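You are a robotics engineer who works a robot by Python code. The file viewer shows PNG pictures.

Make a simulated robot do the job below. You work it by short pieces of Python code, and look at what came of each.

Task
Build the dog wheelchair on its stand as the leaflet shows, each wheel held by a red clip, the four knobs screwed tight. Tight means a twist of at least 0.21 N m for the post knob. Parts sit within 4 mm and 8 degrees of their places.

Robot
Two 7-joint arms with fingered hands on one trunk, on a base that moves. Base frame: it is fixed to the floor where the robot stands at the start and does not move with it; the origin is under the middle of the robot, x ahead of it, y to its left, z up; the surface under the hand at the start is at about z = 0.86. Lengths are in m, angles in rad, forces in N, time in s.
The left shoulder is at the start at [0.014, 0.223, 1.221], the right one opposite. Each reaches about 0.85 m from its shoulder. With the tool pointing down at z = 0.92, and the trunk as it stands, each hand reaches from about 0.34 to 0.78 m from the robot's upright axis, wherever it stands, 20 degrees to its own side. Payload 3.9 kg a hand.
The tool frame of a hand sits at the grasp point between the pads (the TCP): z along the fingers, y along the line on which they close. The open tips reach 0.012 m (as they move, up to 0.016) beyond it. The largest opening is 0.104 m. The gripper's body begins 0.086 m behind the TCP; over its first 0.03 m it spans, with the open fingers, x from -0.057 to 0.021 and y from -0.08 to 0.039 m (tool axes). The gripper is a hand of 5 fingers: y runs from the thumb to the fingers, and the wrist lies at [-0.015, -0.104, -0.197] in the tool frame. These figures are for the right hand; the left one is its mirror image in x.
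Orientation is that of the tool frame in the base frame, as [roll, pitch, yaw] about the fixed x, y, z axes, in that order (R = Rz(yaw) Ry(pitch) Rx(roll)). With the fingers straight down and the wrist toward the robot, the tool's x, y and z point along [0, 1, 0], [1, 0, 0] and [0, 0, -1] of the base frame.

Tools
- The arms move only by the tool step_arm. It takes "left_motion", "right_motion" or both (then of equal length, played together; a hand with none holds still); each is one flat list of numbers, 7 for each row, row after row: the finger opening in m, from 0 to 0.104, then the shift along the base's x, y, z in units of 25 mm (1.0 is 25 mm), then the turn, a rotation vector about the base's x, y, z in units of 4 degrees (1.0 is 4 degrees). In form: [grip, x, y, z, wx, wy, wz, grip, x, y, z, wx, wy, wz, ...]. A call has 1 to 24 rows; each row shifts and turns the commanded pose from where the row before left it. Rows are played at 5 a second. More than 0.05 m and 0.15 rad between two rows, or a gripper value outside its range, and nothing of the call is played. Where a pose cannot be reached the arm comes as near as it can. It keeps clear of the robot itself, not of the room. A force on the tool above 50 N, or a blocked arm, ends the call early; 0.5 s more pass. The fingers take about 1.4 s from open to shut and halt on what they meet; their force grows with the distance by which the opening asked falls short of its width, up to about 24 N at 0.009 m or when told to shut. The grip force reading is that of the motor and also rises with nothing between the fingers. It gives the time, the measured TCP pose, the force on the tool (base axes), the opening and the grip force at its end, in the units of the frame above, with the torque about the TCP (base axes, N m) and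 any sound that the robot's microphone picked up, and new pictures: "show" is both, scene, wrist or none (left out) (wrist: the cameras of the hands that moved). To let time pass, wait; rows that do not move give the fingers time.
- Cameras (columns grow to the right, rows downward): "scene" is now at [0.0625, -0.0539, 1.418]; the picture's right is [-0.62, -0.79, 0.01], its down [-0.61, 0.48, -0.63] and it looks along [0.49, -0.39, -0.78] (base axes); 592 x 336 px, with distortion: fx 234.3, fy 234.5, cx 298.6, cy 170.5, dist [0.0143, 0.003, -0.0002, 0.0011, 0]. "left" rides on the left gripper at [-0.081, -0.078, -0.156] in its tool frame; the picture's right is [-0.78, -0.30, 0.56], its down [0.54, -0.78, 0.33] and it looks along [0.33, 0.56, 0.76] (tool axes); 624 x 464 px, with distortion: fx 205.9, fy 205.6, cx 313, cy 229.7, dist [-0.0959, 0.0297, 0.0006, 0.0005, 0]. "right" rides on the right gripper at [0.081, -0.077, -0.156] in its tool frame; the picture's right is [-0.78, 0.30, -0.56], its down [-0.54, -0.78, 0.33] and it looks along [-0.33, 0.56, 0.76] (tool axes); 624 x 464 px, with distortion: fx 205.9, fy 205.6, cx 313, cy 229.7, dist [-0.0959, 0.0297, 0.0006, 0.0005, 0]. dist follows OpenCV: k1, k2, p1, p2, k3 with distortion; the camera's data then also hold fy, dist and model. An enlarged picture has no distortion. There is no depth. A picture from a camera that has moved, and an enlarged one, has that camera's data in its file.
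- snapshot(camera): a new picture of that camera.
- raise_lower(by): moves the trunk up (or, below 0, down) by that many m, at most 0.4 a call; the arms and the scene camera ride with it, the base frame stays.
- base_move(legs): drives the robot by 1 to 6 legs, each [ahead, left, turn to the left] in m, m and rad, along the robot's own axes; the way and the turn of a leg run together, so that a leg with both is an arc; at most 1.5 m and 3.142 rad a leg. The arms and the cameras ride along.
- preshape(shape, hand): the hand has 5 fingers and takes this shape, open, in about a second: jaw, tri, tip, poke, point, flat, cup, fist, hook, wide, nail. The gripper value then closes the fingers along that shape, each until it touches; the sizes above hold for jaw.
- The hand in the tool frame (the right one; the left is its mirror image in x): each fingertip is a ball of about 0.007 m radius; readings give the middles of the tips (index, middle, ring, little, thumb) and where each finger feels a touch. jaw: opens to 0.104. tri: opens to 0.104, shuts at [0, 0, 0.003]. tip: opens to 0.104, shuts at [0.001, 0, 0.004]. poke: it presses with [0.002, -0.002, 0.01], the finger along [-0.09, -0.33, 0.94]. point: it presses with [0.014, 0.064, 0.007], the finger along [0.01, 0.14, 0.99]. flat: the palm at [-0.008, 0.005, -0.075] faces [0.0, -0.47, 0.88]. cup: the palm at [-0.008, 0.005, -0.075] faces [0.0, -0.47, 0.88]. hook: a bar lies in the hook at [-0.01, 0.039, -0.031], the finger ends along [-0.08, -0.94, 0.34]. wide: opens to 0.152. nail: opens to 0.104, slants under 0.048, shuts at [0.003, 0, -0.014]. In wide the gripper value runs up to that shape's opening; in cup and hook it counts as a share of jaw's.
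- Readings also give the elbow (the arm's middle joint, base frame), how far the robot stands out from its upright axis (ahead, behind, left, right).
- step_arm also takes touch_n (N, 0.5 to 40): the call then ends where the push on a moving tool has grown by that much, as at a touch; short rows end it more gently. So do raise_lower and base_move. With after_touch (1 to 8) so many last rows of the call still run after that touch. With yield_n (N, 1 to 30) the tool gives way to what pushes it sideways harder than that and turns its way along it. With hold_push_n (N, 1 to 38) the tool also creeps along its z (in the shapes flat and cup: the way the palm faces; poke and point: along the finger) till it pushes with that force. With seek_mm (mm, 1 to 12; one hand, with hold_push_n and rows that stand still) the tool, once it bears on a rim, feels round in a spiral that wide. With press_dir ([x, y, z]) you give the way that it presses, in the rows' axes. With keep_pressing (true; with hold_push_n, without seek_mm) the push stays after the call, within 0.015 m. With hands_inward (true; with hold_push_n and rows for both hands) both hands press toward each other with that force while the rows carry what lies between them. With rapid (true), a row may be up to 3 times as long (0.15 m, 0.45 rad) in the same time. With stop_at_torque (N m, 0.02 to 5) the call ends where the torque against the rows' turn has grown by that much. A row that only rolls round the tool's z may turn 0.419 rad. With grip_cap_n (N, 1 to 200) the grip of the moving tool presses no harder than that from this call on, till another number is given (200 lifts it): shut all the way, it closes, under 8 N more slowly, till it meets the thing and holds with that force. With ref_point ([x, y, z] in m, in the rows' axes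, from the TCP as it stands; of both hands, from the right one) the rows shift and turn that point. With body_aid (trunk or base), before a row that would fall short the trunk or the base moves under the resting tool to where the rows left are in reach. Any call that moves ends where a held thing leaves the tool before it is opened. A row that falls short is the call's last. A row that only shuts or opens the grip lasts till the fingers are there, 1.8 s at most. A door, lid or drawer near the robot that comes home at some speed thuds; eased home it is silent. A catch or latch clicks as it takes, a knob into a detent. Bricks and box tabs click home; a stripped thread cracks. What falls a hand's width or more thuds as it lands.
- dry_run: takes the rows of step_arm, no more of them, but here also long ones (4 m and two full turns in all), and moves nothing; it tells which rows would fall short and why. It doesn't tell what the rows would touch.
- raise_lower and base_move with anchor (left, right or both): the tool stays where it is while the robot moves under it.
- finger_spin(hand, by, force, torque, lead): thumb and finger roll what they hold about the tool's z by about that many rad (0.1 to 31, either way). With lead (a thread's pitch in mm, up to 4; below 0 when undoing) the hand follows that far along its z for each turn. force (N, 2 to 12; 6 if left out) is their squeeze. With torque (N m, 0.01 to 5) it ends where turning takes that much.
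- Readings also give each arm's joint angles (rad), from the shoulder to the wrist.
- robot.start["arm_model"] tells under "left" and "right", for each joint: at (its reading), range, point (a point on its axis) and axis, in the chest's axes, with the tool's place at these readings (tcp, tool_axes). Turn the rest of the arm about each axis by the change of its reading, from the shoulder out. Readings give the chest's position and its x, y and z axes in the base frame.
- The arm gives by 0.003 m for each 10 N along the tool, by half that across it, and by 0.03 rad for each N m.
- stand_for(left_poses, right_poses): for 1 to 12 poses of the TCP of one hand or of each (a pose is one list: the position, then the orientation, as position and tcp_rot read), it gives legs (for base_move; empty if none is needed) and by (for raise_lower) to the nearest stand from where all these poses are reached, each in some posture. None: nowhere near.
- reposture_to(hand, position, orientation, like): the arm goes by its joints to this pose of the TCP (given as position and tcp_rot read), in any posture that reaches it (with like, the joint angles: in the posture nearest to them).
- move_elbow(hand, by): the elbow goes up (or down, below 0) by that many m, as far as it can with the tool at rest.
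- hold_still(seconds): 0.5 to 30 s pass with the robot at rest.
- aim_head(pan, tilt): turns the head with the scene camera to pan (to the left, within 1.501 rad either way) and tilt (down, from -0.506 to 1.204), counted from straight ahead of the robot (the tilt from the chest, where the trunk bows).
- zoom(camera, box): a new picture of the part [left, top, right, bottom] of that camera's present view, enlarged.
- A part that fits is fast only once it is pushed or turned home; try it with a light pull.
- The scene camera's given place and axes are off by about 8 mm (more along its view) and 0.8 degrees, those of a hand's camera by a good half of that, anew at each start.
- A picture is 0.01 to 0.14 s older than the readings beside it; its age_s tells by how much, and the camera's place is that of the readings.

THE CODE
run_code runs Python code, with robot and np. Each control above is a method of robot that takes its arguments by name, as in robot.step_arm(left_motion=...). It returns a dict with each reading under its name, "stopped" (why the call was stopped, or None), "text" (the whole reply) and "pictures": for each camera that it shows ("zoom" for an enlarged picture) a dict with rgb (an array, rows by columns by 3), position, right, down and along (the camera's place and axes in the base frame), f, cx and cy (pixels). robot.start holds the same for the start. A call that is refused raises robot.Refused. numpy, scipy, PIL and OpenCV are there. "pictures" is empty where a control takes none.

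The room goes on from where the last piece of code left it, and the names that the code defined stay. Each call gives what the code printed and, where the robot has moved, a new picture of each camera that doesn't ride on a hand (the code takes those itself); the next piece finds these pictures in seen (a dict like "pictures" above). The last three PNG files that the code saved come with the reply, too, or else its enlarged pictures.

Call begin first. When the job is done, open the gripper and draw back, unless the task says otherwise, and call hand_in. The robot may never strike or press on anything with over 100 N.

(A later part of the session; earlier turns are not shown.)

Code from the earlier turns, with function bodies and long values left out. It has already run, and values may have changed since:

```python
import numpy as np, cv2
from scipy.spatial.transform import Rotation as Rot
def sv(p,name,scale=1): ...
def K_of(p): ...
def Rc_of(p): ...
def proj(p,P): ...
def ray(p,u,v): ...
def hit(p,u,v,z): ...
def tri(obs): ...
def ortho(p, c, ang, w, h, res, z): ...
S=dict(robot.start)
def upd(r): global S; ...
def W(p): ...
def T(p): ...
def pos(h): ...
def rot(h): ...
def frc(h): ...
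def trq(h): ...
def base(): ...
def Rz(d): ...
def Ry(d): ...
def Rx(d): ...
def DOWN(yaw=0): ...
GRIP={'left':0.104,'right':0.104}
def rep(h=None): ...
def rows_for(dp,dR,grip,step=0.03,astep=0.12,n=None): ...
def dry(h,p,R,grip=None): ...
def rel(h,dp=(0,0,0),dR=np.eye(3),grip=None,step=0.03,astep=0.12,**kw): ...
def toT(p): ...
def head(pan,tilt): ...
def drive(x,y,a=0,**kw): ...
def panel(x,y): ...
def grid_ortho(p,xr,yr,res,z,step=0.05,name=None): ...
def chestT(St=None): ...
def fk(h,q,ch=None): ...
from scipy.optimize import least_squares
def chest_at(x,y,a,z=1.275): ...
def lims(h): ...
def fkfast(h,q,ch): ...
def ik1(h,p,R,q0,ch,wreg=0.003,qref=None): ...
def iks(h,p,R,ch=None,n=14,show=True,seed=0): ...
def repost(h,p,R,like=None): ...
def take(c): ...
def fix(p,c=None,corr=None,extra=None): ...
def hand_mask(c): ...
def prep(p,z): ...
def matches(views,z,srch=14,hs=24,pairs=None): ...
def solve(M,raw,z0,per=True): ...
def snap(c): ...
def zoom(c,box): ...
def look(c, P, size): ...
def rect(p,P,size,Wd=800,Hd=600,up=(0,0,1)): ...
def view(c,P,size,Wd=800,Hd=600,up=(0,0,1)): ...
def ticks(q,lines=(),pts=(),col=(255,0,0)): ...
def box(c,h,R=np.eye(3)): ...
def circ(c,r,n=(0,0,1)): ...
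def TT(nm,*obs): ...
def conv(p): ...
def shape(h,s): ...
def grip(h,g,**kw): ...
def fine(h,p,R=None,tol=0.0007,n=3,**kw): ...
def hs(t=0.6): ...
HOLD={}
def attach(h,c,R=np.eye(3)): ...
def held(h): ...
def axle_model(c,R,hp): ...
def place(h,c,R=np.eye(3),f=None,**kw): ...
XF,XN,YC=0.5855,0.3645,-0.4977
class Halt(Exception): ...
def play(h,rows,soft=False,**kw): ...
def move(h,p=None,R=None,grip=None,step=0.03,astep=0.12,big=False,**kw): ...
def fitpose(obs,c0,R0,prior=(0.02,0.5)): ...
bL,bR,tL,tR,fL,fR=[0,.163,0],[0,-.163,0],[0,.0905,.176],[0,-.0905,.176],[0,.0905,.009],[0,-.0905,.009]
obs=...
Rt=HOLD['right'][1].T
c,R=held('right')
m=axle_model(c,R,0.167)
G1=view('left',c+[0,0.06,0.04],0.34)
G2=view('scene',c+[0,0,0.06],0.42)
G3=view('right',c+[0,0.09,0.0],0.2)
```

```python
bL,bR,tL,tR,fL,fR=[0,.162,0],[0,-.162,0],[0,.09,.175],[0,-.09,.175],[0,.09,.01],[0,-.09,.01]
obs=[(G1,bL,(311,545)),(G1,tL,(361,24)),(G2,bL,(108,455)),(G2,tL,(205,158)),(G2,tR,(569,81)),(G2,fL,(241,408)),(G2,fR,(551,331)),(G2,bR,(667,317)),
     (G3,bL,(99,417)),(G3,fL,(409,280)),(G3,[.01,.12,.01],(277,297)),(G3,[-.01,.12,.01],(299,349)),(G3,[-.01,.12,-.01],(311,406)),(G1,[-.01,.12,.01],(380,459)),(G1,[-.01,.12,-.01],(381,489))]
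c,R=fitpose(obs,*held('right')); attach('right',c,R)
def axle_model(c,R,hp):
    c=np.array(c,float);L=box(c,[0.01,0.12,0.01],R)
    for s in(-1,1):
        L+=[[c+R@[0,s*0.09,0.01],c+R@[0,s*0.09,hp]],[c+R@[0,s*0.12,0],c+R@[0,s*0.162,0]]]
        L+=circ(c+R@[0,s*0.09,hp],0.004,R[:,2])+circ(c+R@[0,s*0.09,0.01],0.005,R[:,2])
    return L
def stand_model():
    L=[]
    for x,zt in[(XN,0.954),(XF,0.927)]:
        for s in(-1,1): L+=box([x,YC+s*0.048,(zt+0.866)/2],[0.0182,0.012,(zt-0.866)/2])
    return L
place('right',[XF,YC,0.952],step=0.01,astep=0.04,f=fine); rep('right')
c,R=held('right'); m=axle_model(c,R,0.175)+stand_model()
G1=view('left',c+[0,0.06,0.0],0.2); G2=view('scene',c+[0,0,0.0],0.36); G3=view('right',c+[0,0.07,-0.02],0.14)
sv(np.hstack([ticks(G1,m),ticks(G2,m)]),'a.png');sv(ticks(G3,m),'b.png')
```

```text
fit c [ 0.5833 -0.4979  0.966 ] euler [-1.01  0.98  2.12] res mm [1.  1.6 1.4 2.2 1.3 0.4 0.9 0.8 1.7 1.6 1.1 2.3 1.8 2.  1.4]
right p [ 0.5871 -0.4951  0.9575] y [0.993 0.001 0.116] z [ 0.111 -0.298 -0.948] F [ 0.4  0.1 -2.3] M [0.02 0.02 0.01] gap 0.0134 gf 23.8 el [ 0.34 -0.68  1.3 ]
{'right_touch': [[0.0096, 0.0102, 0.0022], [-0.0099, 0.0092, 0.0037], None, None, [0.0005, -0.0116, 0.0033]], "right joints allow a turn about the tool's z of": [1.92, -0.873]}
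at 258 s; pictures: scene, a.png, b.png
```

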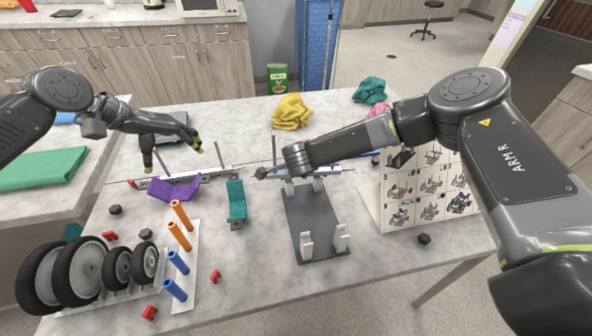

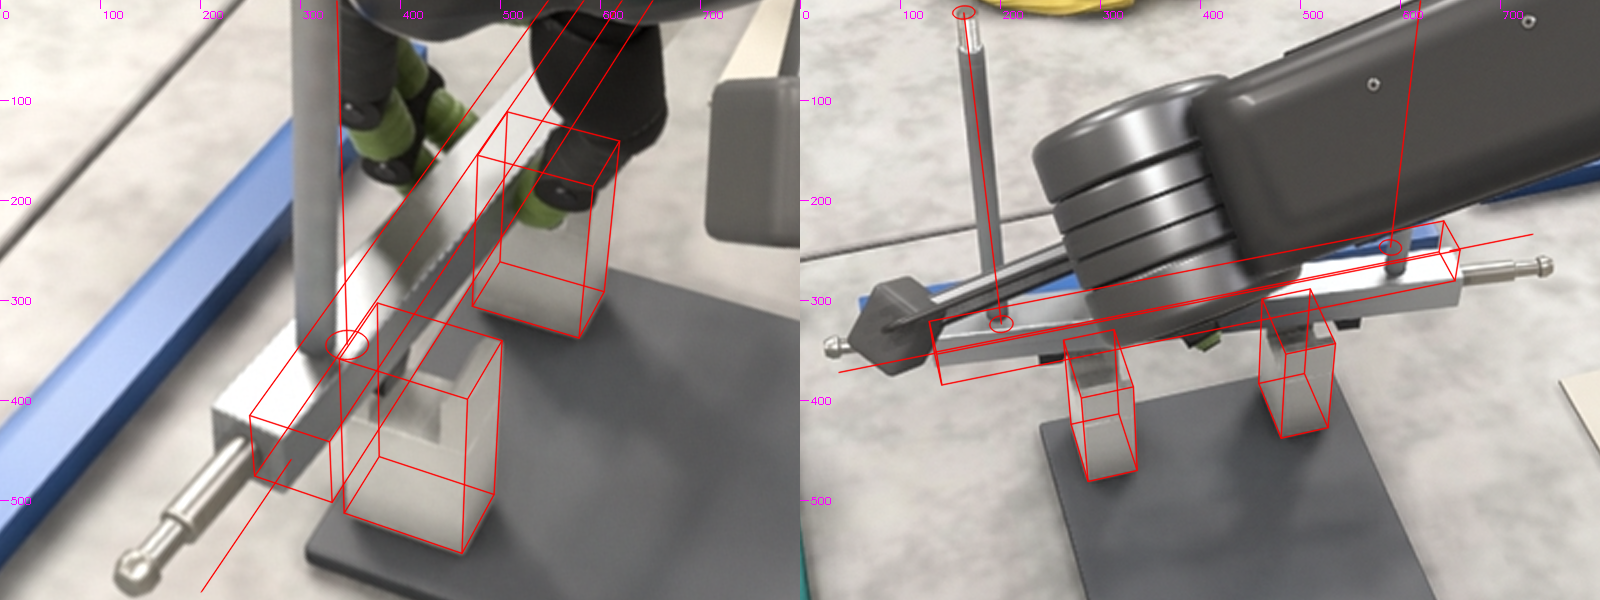

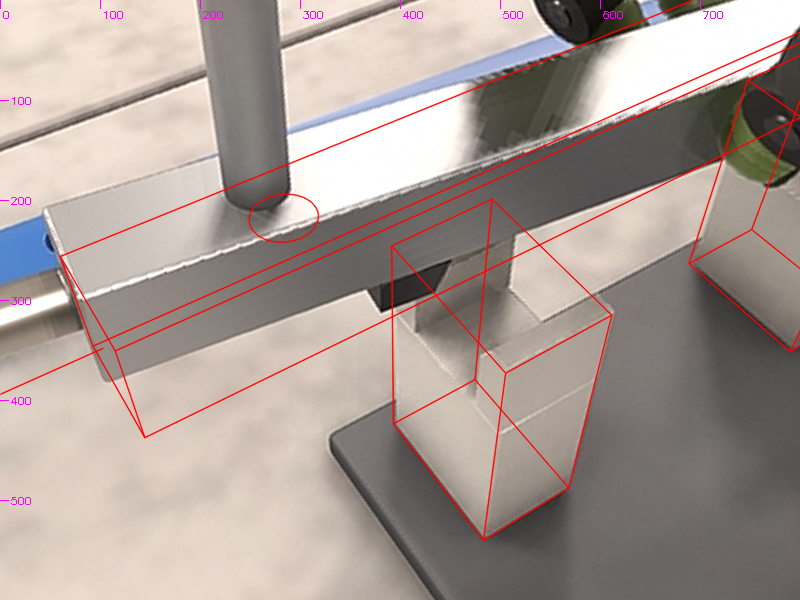

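```python
obs=[(G1,bL,(138,570)),(G2,bL,(36,347)),(G2,tL,(164,14)),(G2,fL,(199,314)),(G2,fR,(595,268)),(G2,bR,(744,266)),
     (G3,fL,(258,190)),(G3,[.01,.12,.01],(44,206)),(G3,[-.01,.12,.01],(81,297)),(G3,[-.01,.12,-.01],(107,382)),(G1,[-.01,.12,.01],(283,428)),(G1,[-.01,.12,-.01],(284,492)),(G1,[.01,.12,.01],(212,406))]
c,R=fitpose(obs,*held('right')); attach('right',c,R)
ims=[]
for i in range(3):
    hs(1.5); c,R=held('right'); m=axle_model(c,R,0.175)
    ims.append(ticks(view('right',c+[0,0.1,0],0.2,600,450),m)); print(S['right_touch'],S['right_fingertips'][:2])
sv(np.hstack(ims),'a.png')
```

```text
fit c [ 0.5855 -0.4981  0.9514] euler [ 0.79 -2.09 -6.22] res mm [0.6 0.5 0.6 0.7 0.5 0.5 0.4 0.5 1.1 1.  1.1 0.2 1.8]
[[0.0095, 0.0101, 0.0023], [-0.0105, 0.0091, 0.0035], None, None, [0.0007, -0.0108, 0.0028]] [[0.009, 0.0141, 0.0041], [-0.0094, 0.0132, 0.0044]]
[[0.0089, 0.01, 0.0032], [-0.0105, 0.0098, 0.0031], None, None, [0.0003, -0.0099, 0.0031]] [[0.009, 0.0141, 0.0041], [-0.01, 0.0138, 0.0037]]
[[0.0096, 0.0105, 0.0025], [-0.0103, 0.0091, 0.0031], None, None, [-0.0001, -0.0103, 0.0036]] [[0.009, 0.0141, 0.0041], [-0.01, 0.0138, 0.0037]]
at 263 s; pictures: scene, a.png
```

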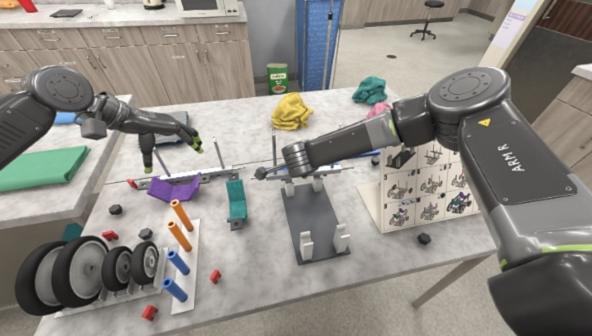

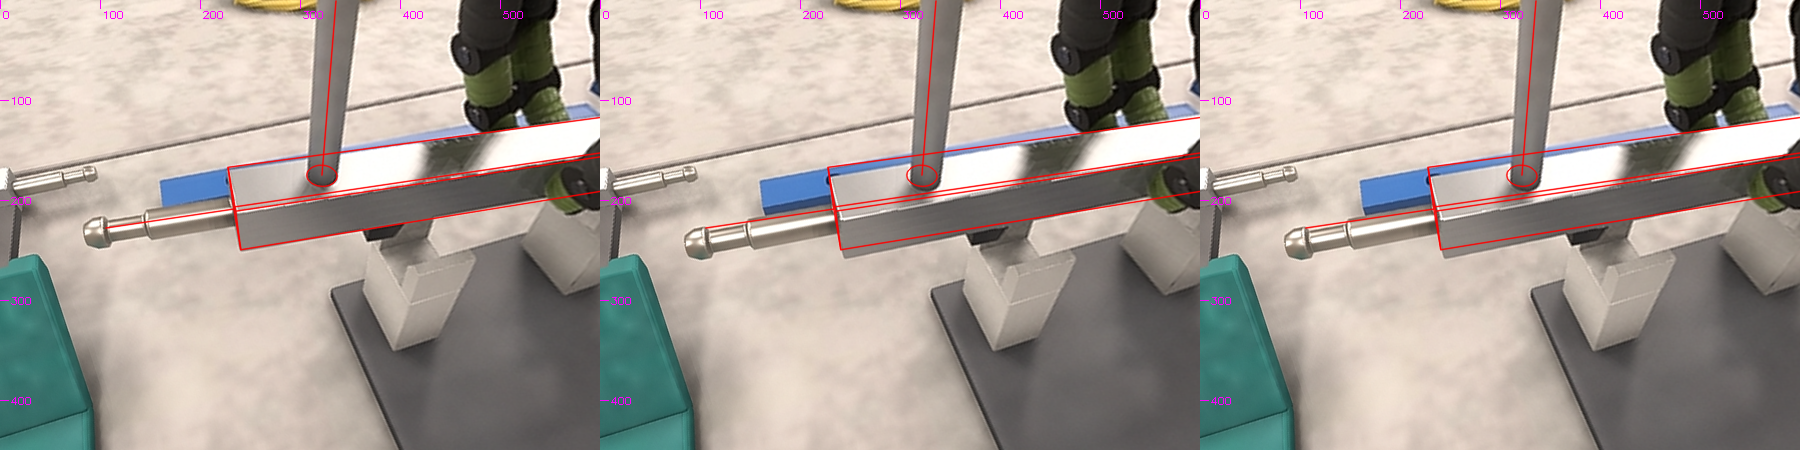

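```python
c,R=held('right'); attach('right',c,Rz(1.5)@R)
place('right',[XF,YC,0.944],step=0.005,astep=0.03); hs(1); rep('right')
def chk():
    global G1,G2,G3
    c,R=held('right'); m=axle_model(c,R,HP)
    G1=view('left',c+[0,0.06,0.0],0.2); G2=view('scene',c+[0,0,0.0],0.36); G3=view('right',c+[0,0.07,-0.01],0.14)
    sv(np.hstack([ticks(G1,m),ticks(G2,m)]),'a.png');sv(ticks(G3,m),'b.png')
HP=0.175
chk()
```

```text
right p [ 0.5857 -0.493   0.9496] y [0.993 0.09  0.078] z [ 0.102 -0.306 -0.947] F [-0.7  0.5 -2.3] M [ 0.03 -0.01 -0.03] gap 0.0136 gf 24.0 el [ 0.34 -0.68  1.3 ]
{'left_mean force': [-0.11, -0.07, -0.13], 'right_mean force': [0.05, -0.06, -2.68], 'right_touch': [[0.009, 0.01, 0.0028], [-0.0095, 0.01, 0.0026], None, None, [0.0002, -0.0096, 0.003]]}
at 264 s; pictures: scene, a.png, b.png
```

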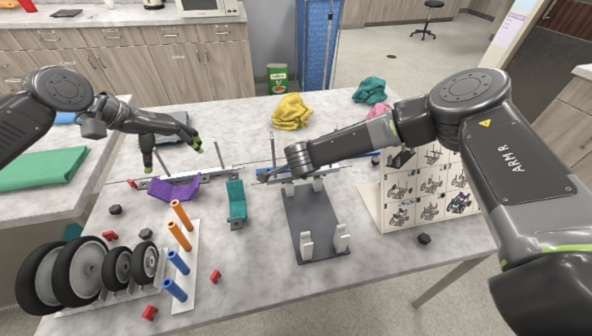

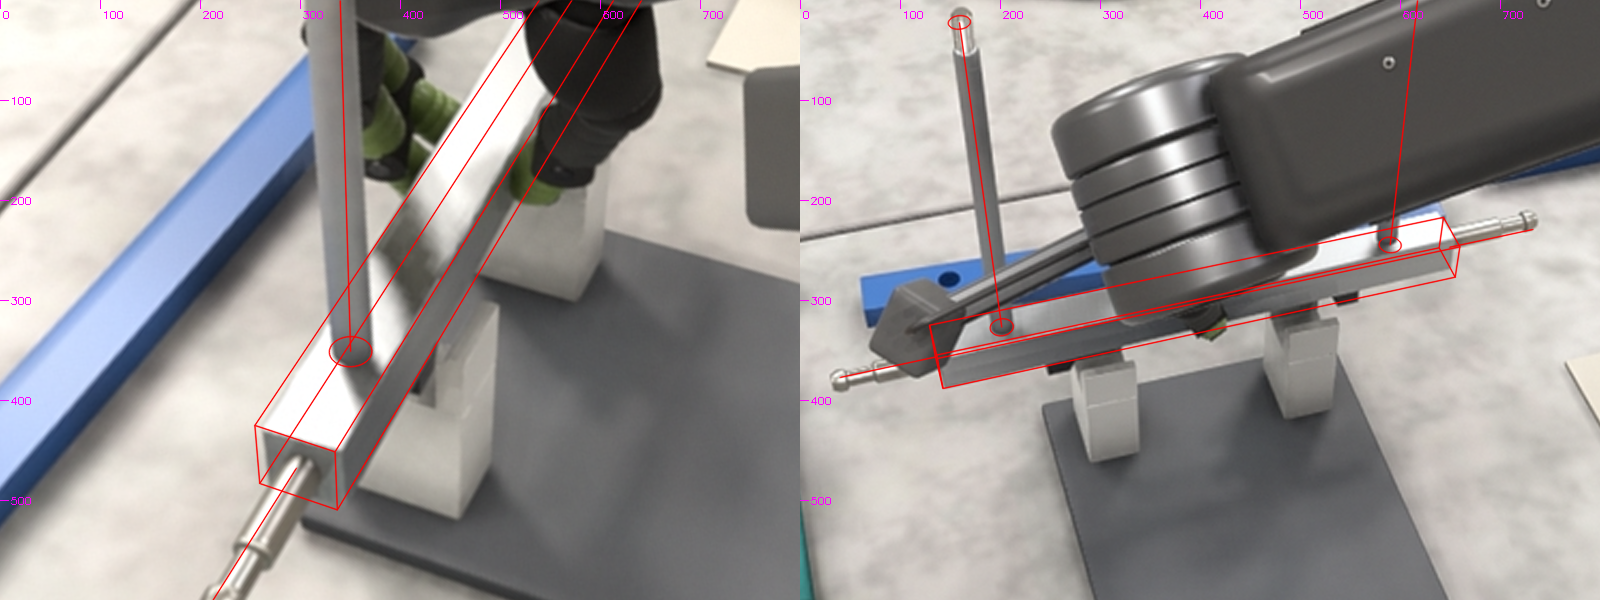

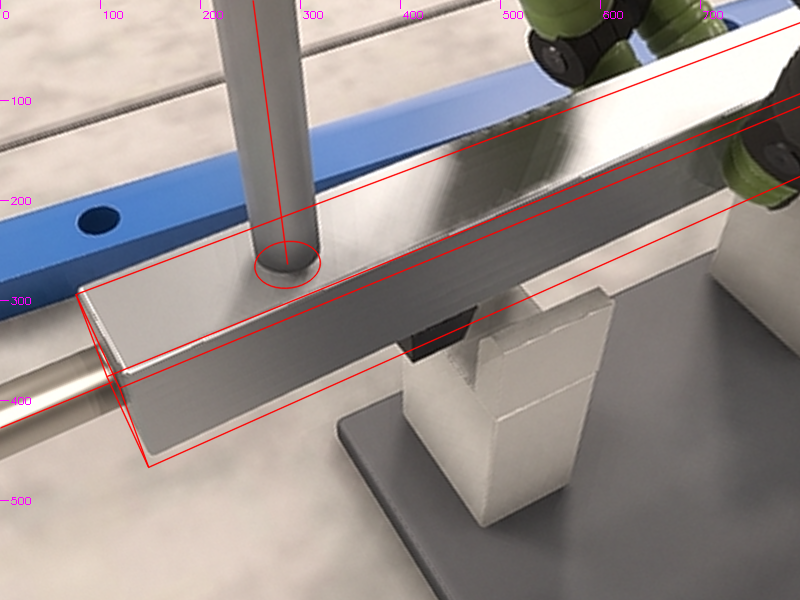

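```python
rel('right',[0,0,-0.034],step=0.003,touch_n=5); hs(0.6); rep('right'); print(held('right')[0]); chk()
```

```text
stopped: stopped in row 12 (right hand): the force on the tool changed by as much as was asked; the commanded pose now lies on the row's line, as far along as the tool got
right p [ 0.5857 -0.494   0.9244] y [0.993 0.086 0.078] z [ 0.101 -0.307 -0.946] F [-2.3 -0.2 -3.6] M [ 0.03  0.03 -0.04] gap 0.0145 gf 23.3 el [ 0.34 -0.68  1.27]
{'left_mean force': [0.15, -0.35, 0.06], 'right_mean force': [-1.26, 0.25, -2.65], 'right_touch': [[0.0083, 0.0092, 0.0024], [-0.0098, 0.0085, 0.0029], None, None, [0.0002, -0.011, 0.0034]]}
[ 0.58413406 -0.49728512  0.91841925]
at 268 s; pictures: scene, a.png, b.png
```

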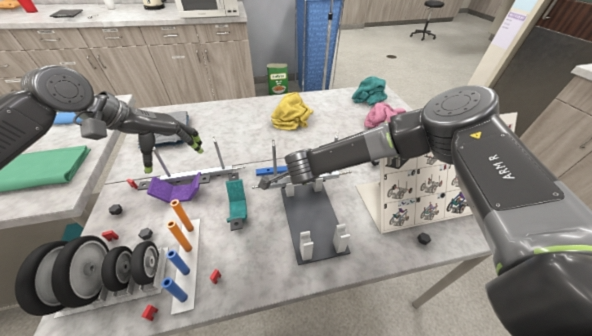

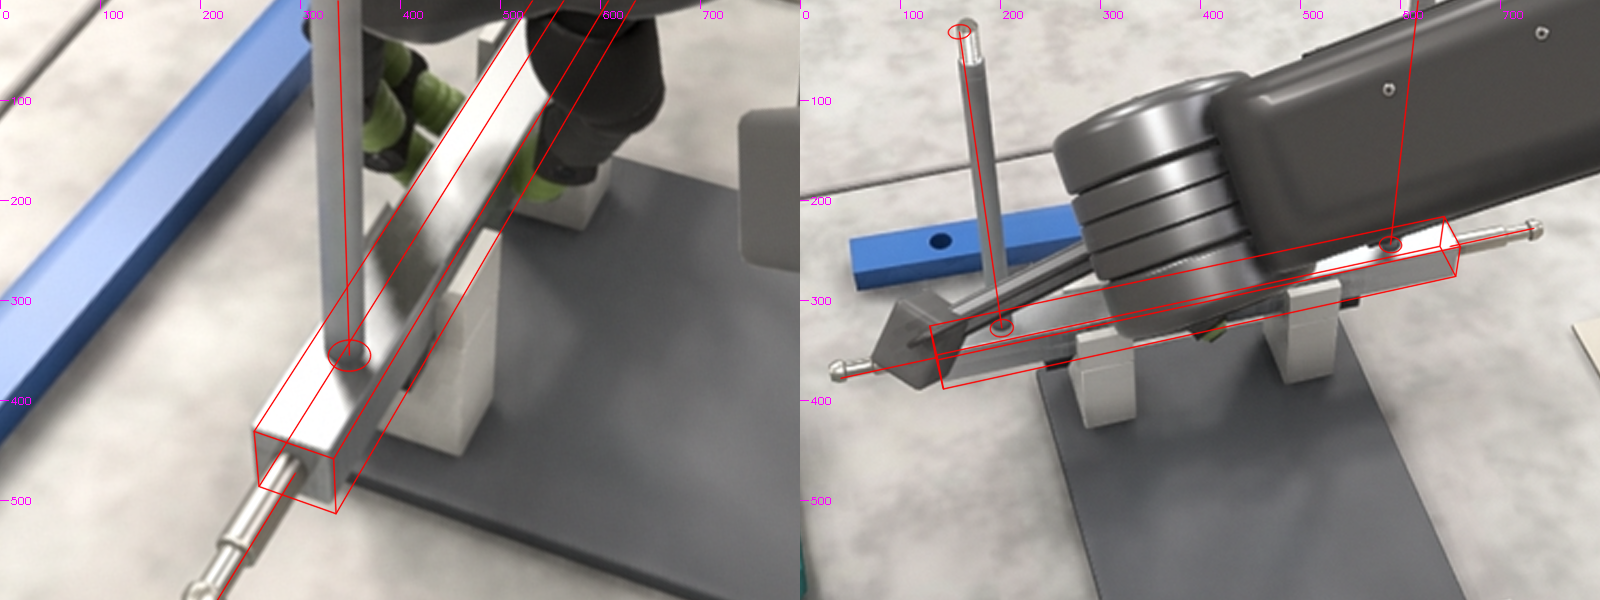

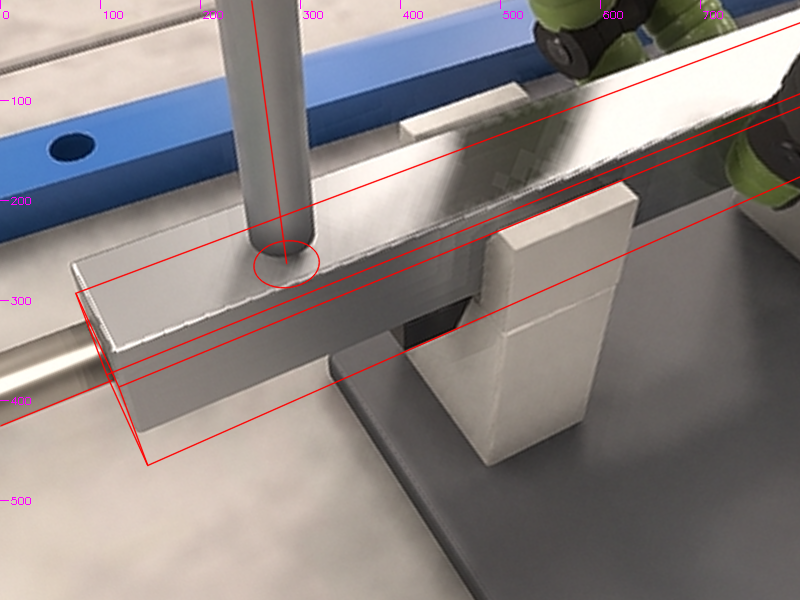

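```python
def mf(h): return T(S[h+'_mean force'])
def creep(h,d,n,fmax,verbose=True,F0=None):
    d=np.array(d,float); u=d/np.linalg.norm(d)
    for i in range(n):
        rows=rows_for(d,np.eye(3),GRIP[h],n=1)+[[GRIP[h],0,0,0,0,0,0]]*3
        r=play(h,rows)
        k=[k for k in r if 'mean force' in k and (h in k or not('left' in k or 'right' in k))]
        F=T(r[k[0]]) if k else frc(h)
        ex={k:v for k,v in r.items() if any(w in k for w in('sound','heard','click'))}
        if verbose: print(pos(h).round(4),F.round(1),trq(h).round(2),ex or '')
        if -(F-(F0 if F0 is not None else 0))@u>fmax: return True
    return False
creep('right',[0,0,-0.0015],7,5); print(S['text']); print(held('right')[0]); chk()
```

```text
[ 0.585  -0.4937  0.9237] [-1.8 -1.1 -2.3] [ 0.03  0.03 -0.07] 
[ 0.5853 -0.4935  0.9232] [-3.7 -1.4  1. ] [ 0.02  0.01 -0.13] 
[ 0.5851 -0.4936  0.9232] [-2.2 -0.9  2.3] [ 0.03  0.02 -0.14] 
[ 0.5862 -0.494   0.9231] [-2.6 -1.7  5.6] [ 0.02  0.01 -0.09] 
clock: 271.5
left_position: [0.4606, -0.3592, 1.1007]
left_tcp_rot: [3.141, 0.002, 0.075]
left_force: [-0.1, -0.2, -0.1]
left_mean force: [-0.09, 0.01, -0.02]
left_ft_torque: [0.0, -0.03, -0.03]
left_finger_gap: 0.1035
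left_grasp_force: 0.1
left_shape: jaw
left_fingertips: [[-0.0063, 0.0577, 0.0024], [0.0107, 0.0587, 0.0037], [0.0282, 0.0602, -0.0006], [0.0425, 0.0563, -0.0194], [-0.0004, -0.0589, 0.0019]]
left_joint angles: [1.347, 0.733, -1.152, 1.436, 1.67, -1.237, -0.504]
left_elbow: [0.2926, -0.0144, 1.2319]
right_position: [0.3679, -0.6726, 0.9231]
right_tcp_rot: [3.057, 0.319, 1.259]
right_force: [-3.2, -0.4, 6.1]
right_mean force: [-3.02, -0.62, 5.61]
right_ft_torque: [0.02, 0.0, -0.09]
right_finger_gap: 0.0142
right_grasp_force: 24.0
right_shape: tri
right_fingertips: [[0.0078, 0.0139, 0.0032], [-0.0093, 0.0133, 0.0034], [-0.0251, -0.005, -0.0662], [-0.0371, -0.006, -0.07], [-0.0004, -0.0155, 0.0032]]
right_touch: [[0.0076, 0.0106, 0.0023], [-0.0078, 0.0085, 0.0031], -, -, [-0.0008, -0.0116, 0.0023]]
right_joint angles: [1.573, 0.428, -2.14, 1.566, 0.66, -1.084, 1.452]
right_elbow: [0.0707, -0.7554, 1.2695]
right joints allow a turn about the tool's z of: [1.92, -0.698]
trunk travel left (down, up): [-0.394, -0.002]
robot x, y, heading: [-0.1089, -0.3248, -0.362]
stands out: [0.616, 0.297, 0.506, 0.421]
chest position: [-0.13, -0.3141, 1.2797]
chest axes: [[0.935, -0.3548, -0.0013], [0.3548, 0.935, -0.0004], [0.0013, -0.0001, 1.0]]
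head pan, tilt: [-0.25, 0.799]
[ 0.58467942 -0.49728797  0.91711594]
at 272 s; pictures: scene, a.png, b.png
```

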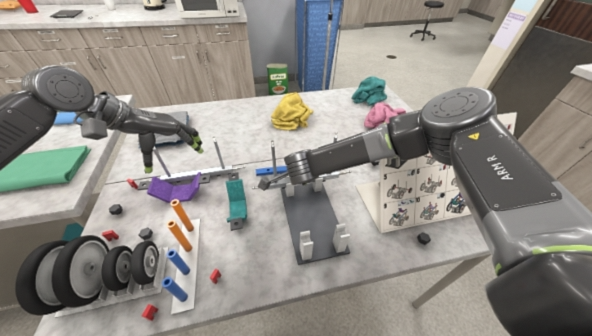

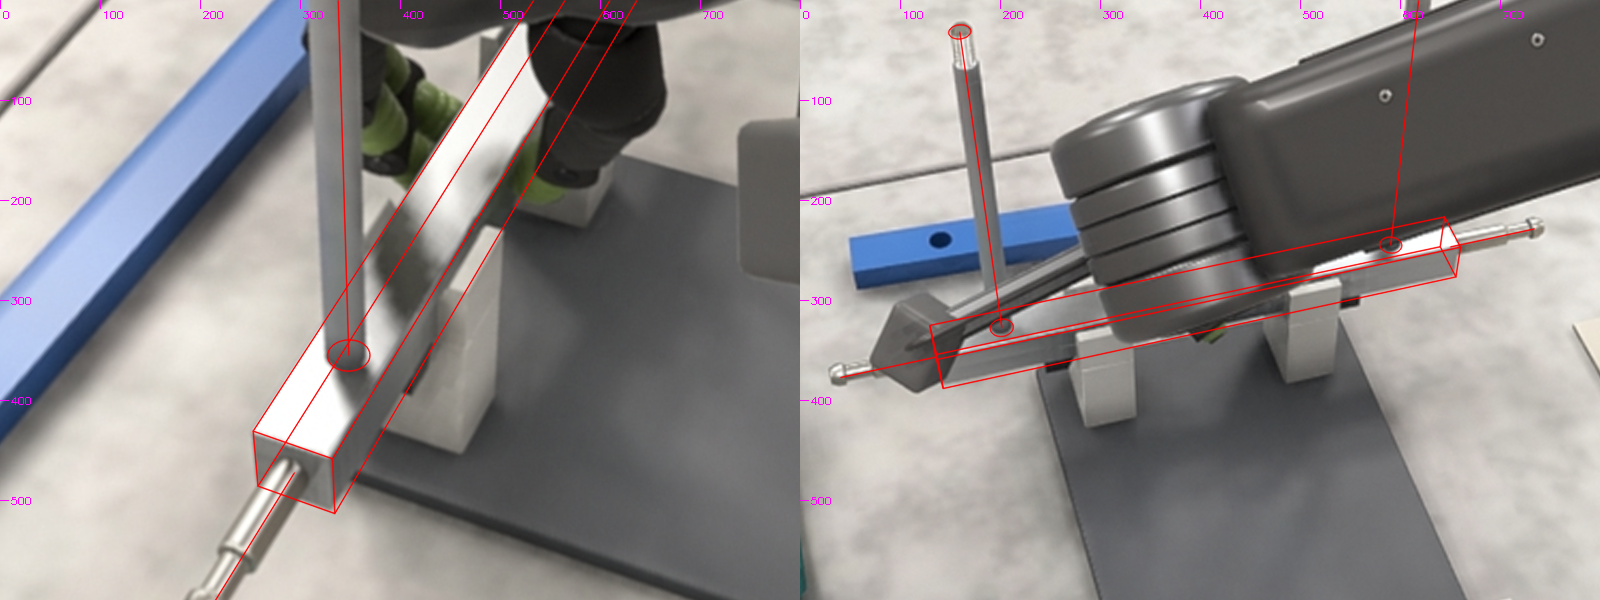

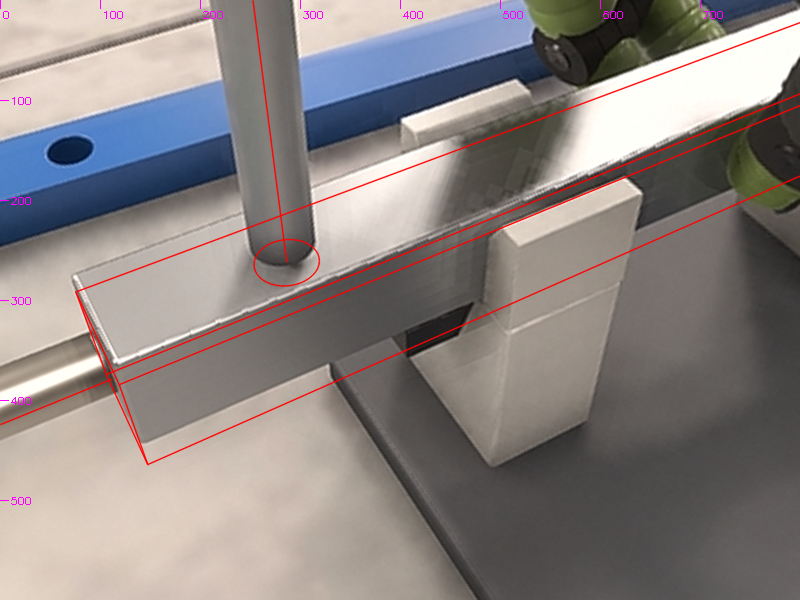

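```python
def creep(h,d,n,fmax,verbose=True,F0=None):
    d=np.array(d,float); u=d/np.linalg.norm(d)
    known=set(robot.start.keys())
    for i in range(n):
        r=play(h,rows_for(d,np.eye(3),GRIP[h],n=1)+[[GRIP[h],0,0,0,0,0,0]]*3)
        F=mf(h) if h+'_mean force' in r else frc(h)
        ex={k:v for k,v in r.items() if k not in known and not any(w in k for w in('mean force','touch','joints allow'))}
        if verbose: print(pos(h).round(4),F.round(1),trq(h).round(2),ex or '')
        if -(F-(F0 if F0 is not None else 0))@u>fmax: return True
    return False
rel('right',[-0.001,0,0])
creep('right',[0,0,-0.0015],4,14); print('pull')
creep('right',[0,0,0.002],7,6)
```

```text
[ 0.5863 -0.4938  0.9229] [-3.2 -2.6  8.3] [ 0.07  0.01 -0.07] 
[ 0.5862 -0.4937  0.9226] [-3.6 -2.7 10.4] [ 0.01  0.03 -0.1 ] 
[ 0.5855 -0.4935  0.9216] [-4.5 -3.  13.4] [ 0.01  0.06 -0.1 ] 
[ 0.5854 -0.4935  0.9214] [-3.8 -2.8 15.4] [-0.03  0.07 -0.1 ] 
pull
[ 0.5854 -0.4936  0.9216] [-3.8 -2.9 13. ] [ 0.01  0.1  -0.11] 
[ 0.5852 -0.4939  0.922 ] [-1.1 -2.4  9.4] [-0.03  0.04 -0.01] 
[ 0.586  -0.4934  0.9225] [-1.4 -1.1  4.9] [-0.01  0.03 -0.01] 
[ 0.5857 -0.4936  0.9228] [-0.4  0.   1.5] [ 0.    0.04 -0.01] 
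[ 0.5858 -0.4941  0.9231] [-0.1  0.2 -1.4] [-0.    0.03  0.02] 
[ 0.5855 -0.4951  0.925 ] [-0.9 -0.2 -2.4] [-0.01 -0.    0.01] 
[ 0.5856 -0.4941  0.9258] [-0.8  0.5 -2.4] [-0.04 -0.01  0.01]
at 282 s; pictures: scene
```

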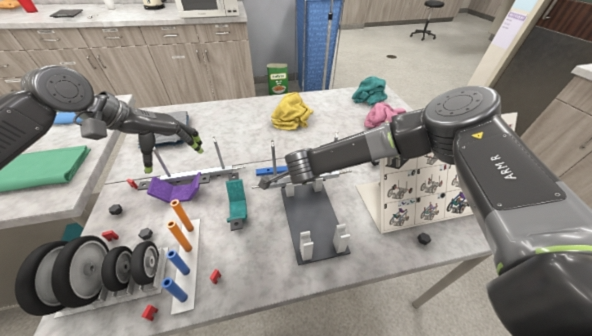

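```python
creep('right',[0,0,-0.0015],5,0.5)
grip('right',0.04); hs(0.5); rep('right')
rel('right',[0,0,0.04],step=0.01); rep('right')
rel('right',[-0.06,-0.01,0.04],step=0.02)
move('right',[0.48,-0.50,1.06],DOWN(0),step=0.02); rep('right')
m=axle_model([XF,YC,0.917],np.eye(3),0.175)
c=np.array([XF,YC,0.917])
G1=view('left',c+[0,0.06,0.05],0.36); G3=view('right',c+[0,0.05,0.02],0.3)
sv(np.hstack([ticks(G1,m),ticks(G3,m)]),'a.png')
```

```text
[ 0.5851 -0.4921  0.9264] [-0.8 -0.5 -2.1] [-0.02 -0.01  0.04] 
[ 0.5853 -0.4935  0.9245] [-0.7 -0.4 -2.1] [-0.01 -0.   -0.03] 
[ 0.5854 -0.493   0.9226] [-1.  -1.4  0.4] [-0.02  0.02 -0.01] 
[ 0.5855 -0.4929  0.9221] [-1.5 -2.1  3.6] [ 0.01  0.05 -0.04] 
right p [ 0.5857 -0.4934  0.929 ] y [0.993 0.089 0.077] z [ 0.101 -0.308 -0.946] F [0.6 0.  0.6] M [ 0.01 -0.02 -0.01] gap 0.0392 gf 0.0 el [ 0.34 -0.68  1.27]
{'left_mean force': [0.08, 0.27, 0.01], 'right_mean force': [0.14, 0.17, 0.14]}
right p [ 0.5854 -0.494   0.9604] y [0.993 0.089 0.077] z [ 0.101 -0.308 -0.946] F [-0.2  0.2 -0.8] M [ 0.04 -0.01 -0.03] gap 0.0392 gf 0.1 el [ 0.34 -0.69  1.29]
{"right joints allow a turn about the tool's z of": [2.094, -0.698]}
right p [ 0.482  -0.501   1.0605] y [ 1.    -0.002  0.006] z [ 0.006  0.006 -1.   ] F [ 0.5 -0.4  0.8] M [ 0.    0.   -0.01] gap 0.0392 gf 0.0 el [ 0.26 -0.79  1.34]
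{"right joints allow a turn about the tool's z of": [1.92, -3.84]}
at 295 s; pictures: scene, a.png
```

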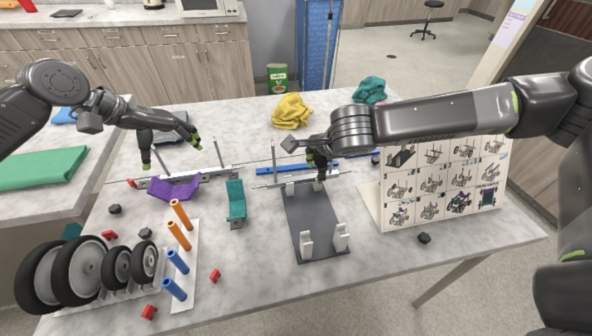

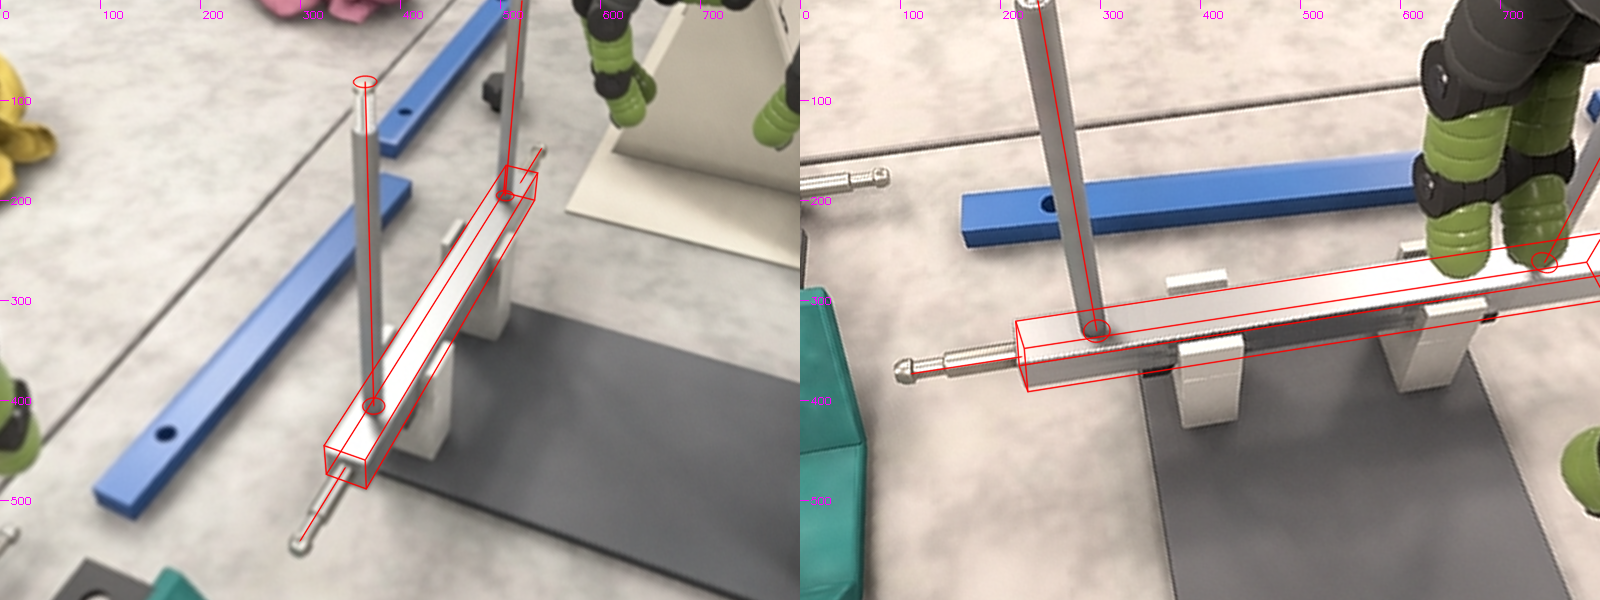

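```python
move('right',[0.42,-0.52,1.16],DOWN(0)); move('right',[0.38,-0.68,1.22],DOWN(0)); rep('right'); print(S['right_joint angles'])
move('left',[0.55,-0.14,1.14],DOWN(0)); shape('left','tri'); grip('left',0.036)
r=drive(0.04,-0.34,0)
RG=Ry(8)@DOWN(0); print(RG[:,2])
o=iks('left',[0.733,-0.135,0.878],RG,n=6); print(dry('left',[0.733,-0.135,0.878],RG))
move('left',[0.66,-0.135,1.08],DOWN(0)); rep('left')
head(0.2,0.8)
m=axle_model([0.7303,-0.1474,0.875],np.eye(3),0.147)
G1=view('left',[0.72,-0.2,0.9],0.3); G2=view('scene',[0.72,-0.14,0.92],0.4)
sv(np.hstack([ticks(G1,m),ticks(G2,m)]),'a.png')
```

```text
right p [ 0.3813 -0.6811  1.2193] y [1.    0.    0.005] z [ 0.005  0.001 -1.   ] F [ 1.1 -0.8 -0.2] M [-0.01 -0.01 -0.03] gap 0.0392 gf 0.1 el [ 0.07 -0.89  1.3 ]
{"right joints allow a turn about the tool's z of": [2.269, -3.491]}
[2.26, 1.506, -1.752, 2.248, 1.48, -1.459, 0.754]
base [ 0.045 -0.335  0.006] None
[-0.1391731   0.         -0.99026807]
m 0.12 [ 1.2  -0.05  0.51  0.15 -0.49 -0.82 -0.04] el [ 0.37 -0.12  1.18] wr [ 0.66 -0.12  1.09]
m 0.11 [ 1.21 -0.07  0.72  0.15 -0.69 -0.81 -0.05] el [ 0.37 -0.12  1.18] wr [ 0.66 -0.12  1.09]
m 0.10 [ 1.26  0.05 -1.47  0.14  1.38 -0.77  0.12] el [ 0.37 -0.11  1.18] wr [ 0.66 -0.12  1.09]
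m 0.00 [ 1.21  0.06 -0.99  0.2  -2.25  0.82 -3.  ] el [ 0.37 -0.11  1.17] wr [ 0.66 -0.12  1.09]
every row is in reach
left fingertips at the last pose, as now bent (base frame): [[0.653, -0.407, 0.875], [0.659, -0.39, 0.875], [0.643, -0.367, 0.938], [0.647, -0.356, 0.945], [0.609, -0.381, 0.883]]
left p [ 0.6588 -0.1327  1.0838] y [ 1.     0.    -0.001] z [-0.001  0.001 -1.   ] F [ 0.6 -0.2  0.3] M [-0.01 -0.   -0.02] gap 0.0378 gf 0.1 el [0.32 0.07 1.24]
{"left joints allow a turn about the tool's z of": [1.571, -1.745]}
at 308 s; pictures: scene, a.png
```

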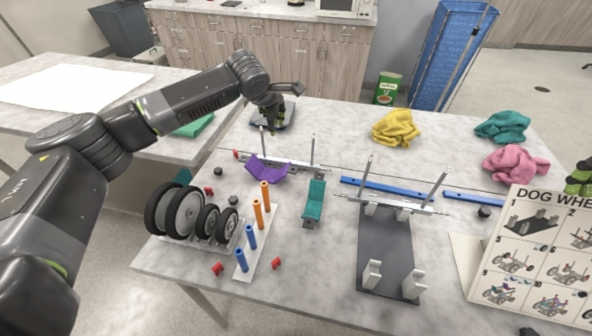

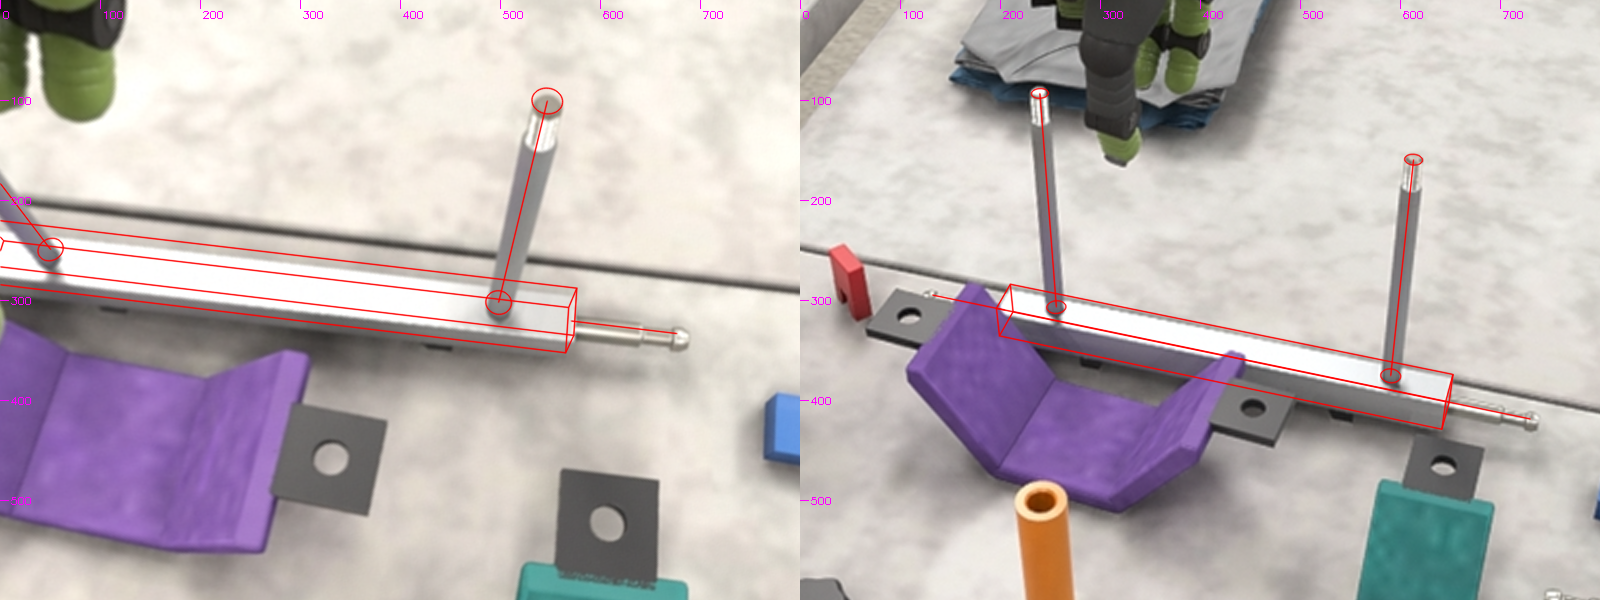

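```python
r=upd(robot.raise_lower(by=-0.1)); rep(); print(chestT()[0])
o=iks('left',[0.732,-0.136,0.878],RG,n=4)
move('left',[0.735,-0.137,0.96],RG,step=0.02); rep('left')
fine('left',[0.733,-0.137,0.925],RG,step=0.012)
move('left',[0.732,-0.137,0.8775],RG,step=0.006,touch_n=4); rep('left')
m=axle_model([0.729,-0.148,0.875],np.eye(3),0.147)
G1=view('left',pos('left'),0.18); G2=view('scene',[0.72,-0.14,0.92],0.3)
sv(np.hstack([ticks(G1,m),ticks(G2,m)]),'a.png')
```

```text
left p [ 0.6579 -0.1337  0.9835] y [1.    0.002 0.001] z [ 0.001 -0.001 -1.   ] F [-0.5  0.1 -0.8] M [-0.01 -0.   -0.01] gap 0.0378 gf 0.0 el [0.32 0.04 1.06]
right p [ 0.4049 -0.6799  1.1176] y [1.    0.    0.003] z [ 0.003  0.003 -1.   ] F [-0.6  0.2  1. ] M [-0.02 -0.01  0.02] gap 0.0392 gf 0.2 el [ 0.1  -0.88  1.19]
[ 0.02501661 -0.33770819  1.1798    ]
m 0.69 [ 1.56  0.33 -1.88  0.76  1.53 -0.86  0.52] el [ 0.38 -0.02  1.16] wr [ 0.66 -0.12  1.09]
m 0.13 [ 1.19 -0.27  0.74  0.76 -0.64 -1.21 -0.28] el [ 0.36 -0.19  1.06] wr [ 0.66 -0.12  1.09]
m 0.09 [ 1.14  0.17 -0.54  0.76 -2.7   1.26 -2.91] el [ 0.36 -0.07  1.05] wr [ 0.66 -0.12  1.09]
left p [ 0.7354 -0.1393  0.9606] y [ 0.99  -0.003 -0.139] z [-0.139 -0.004 -0.99 ] F [-0.  -0.4  0.1] M [0.03 0.   0.03] gap 0.0378 gf 0.1 el [ 0.37 -0.04  1.11]
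{"left joints allow a turn about the tool's z of": [0.524, -0.873]}
left p [ 0.7301 -0.1347  0.878 ] y [ 0.99   0.001 -0.138] z [-0.138 -0.    -0.99 ] F [-0.  -0.2  0.5] M [-0.02  0.02  0.  ] gap 0.0378 gf 0.0 el [ 0.36 -0.04  1.07]
{"left joints allow a turn about the tool's z of": [0.524, -0.873]}
at 318 s; pictures: scene, a.png
```

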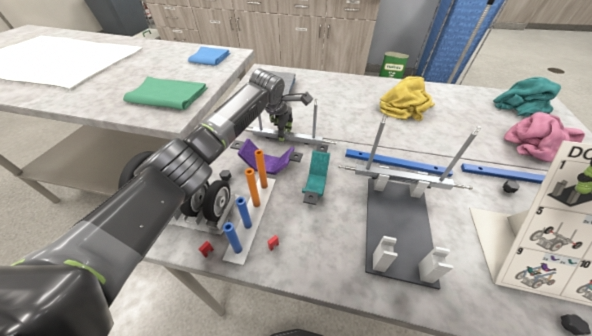

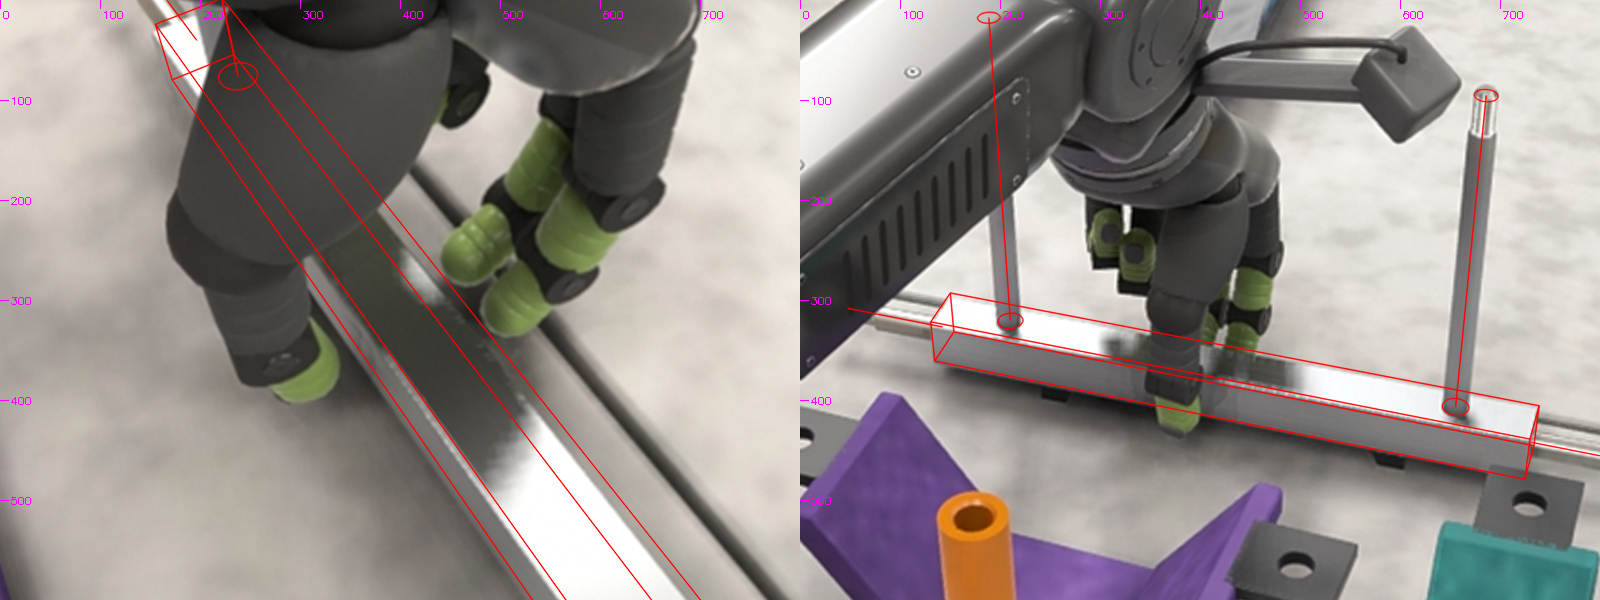

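```python
r=upd(robot.move_elbow(hand='left',by=0.07)); rep('left')
fine('left',[0.7305,-0.143,0.8775],Ry(5)@DOWN(0),step=0.004,touch_n=4); rep('left')
grip('left',0.0); hs(0.5); rep('left')
attach('left',[0.729,-0.148,0.875])
rel('left',[0,0,0.08],step=0.01); hs(0.6); rep('left')
m=axle_model(*held('left'),0.147)
G1=view('left',held('left')[0]+[0,-0.09,0],0.22); G2=view('scene',held('left')[0]+[0,0,0.04],0.42)
sv(np.hstack([ticks(G1,m),ticks(G2,m)]),'a.png')
```

```text
left p [ 0.7304 -0.1346  0.8784] y [ 0.99   0.001 -0.138] z [-0.138 -0.    -0.99 ] F [-0.4  0.1  0. ] M [-0.    0.01  0.  ] gap 0.0378 gf 0.0 el [ 0.37 -0.01  1.14]
left p [ 0.7301 -0.143   0.878 ] y [ 0.996 -0.002 -0.09 ] z [-0.09   0.    -0.996] F [ 0.5 -0.9  0.1] M [-0.01 -0.    0.  ] gap 0.0378 gf 0.0 el [ 0.37 -0.    1.14]
{"left joints allow a turn about the tool's z of": [0.698, -0.873]}
left p [ 0.7301 -0.143   0.878 ] y [ 0.996 -0.001 -0.089] z [-0.089 -0.002 -0.996] F [ 0.7 -0.8  0.1] M [ 0.   -0.03  0.  ] gap 0.0139 gf 24.3 el [ 0.37 -0.    1.14]
{'left_mean force': [-0.27, -0.27, -0.1], 'left_touch': [[-0.0089, 0.0078, 0.0041], [0.0082, 0.0074, 0.0039], None, None, [-0.0002, -0.0133, 0.0019]], 'right_mean force': [0.29, -0.31, 0.11]}
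left p [ 0.7324 -0.1428  0.9582] y [ 0.996 -0.001 -0.089] z [-0.089 -0.002 -0.996] F [-0.4  0.  -2.6] M [ 0.01  0.   -0.01] gap 0.0134 gf 24.2 el [0.37 0.   1.18]
{'left_mean force': [0.02, 0.08, -2.22], 'left_touch': [[-0.0091, 0.0065, 0.0038], [0.0073, 0.0079, 0.0042], None, None, [0.0001, -0.0135, 0.0023]], 'right_mean force': [0.18, -0.22, 0.29]}
at 326 s; pictures: scene, a.png
```

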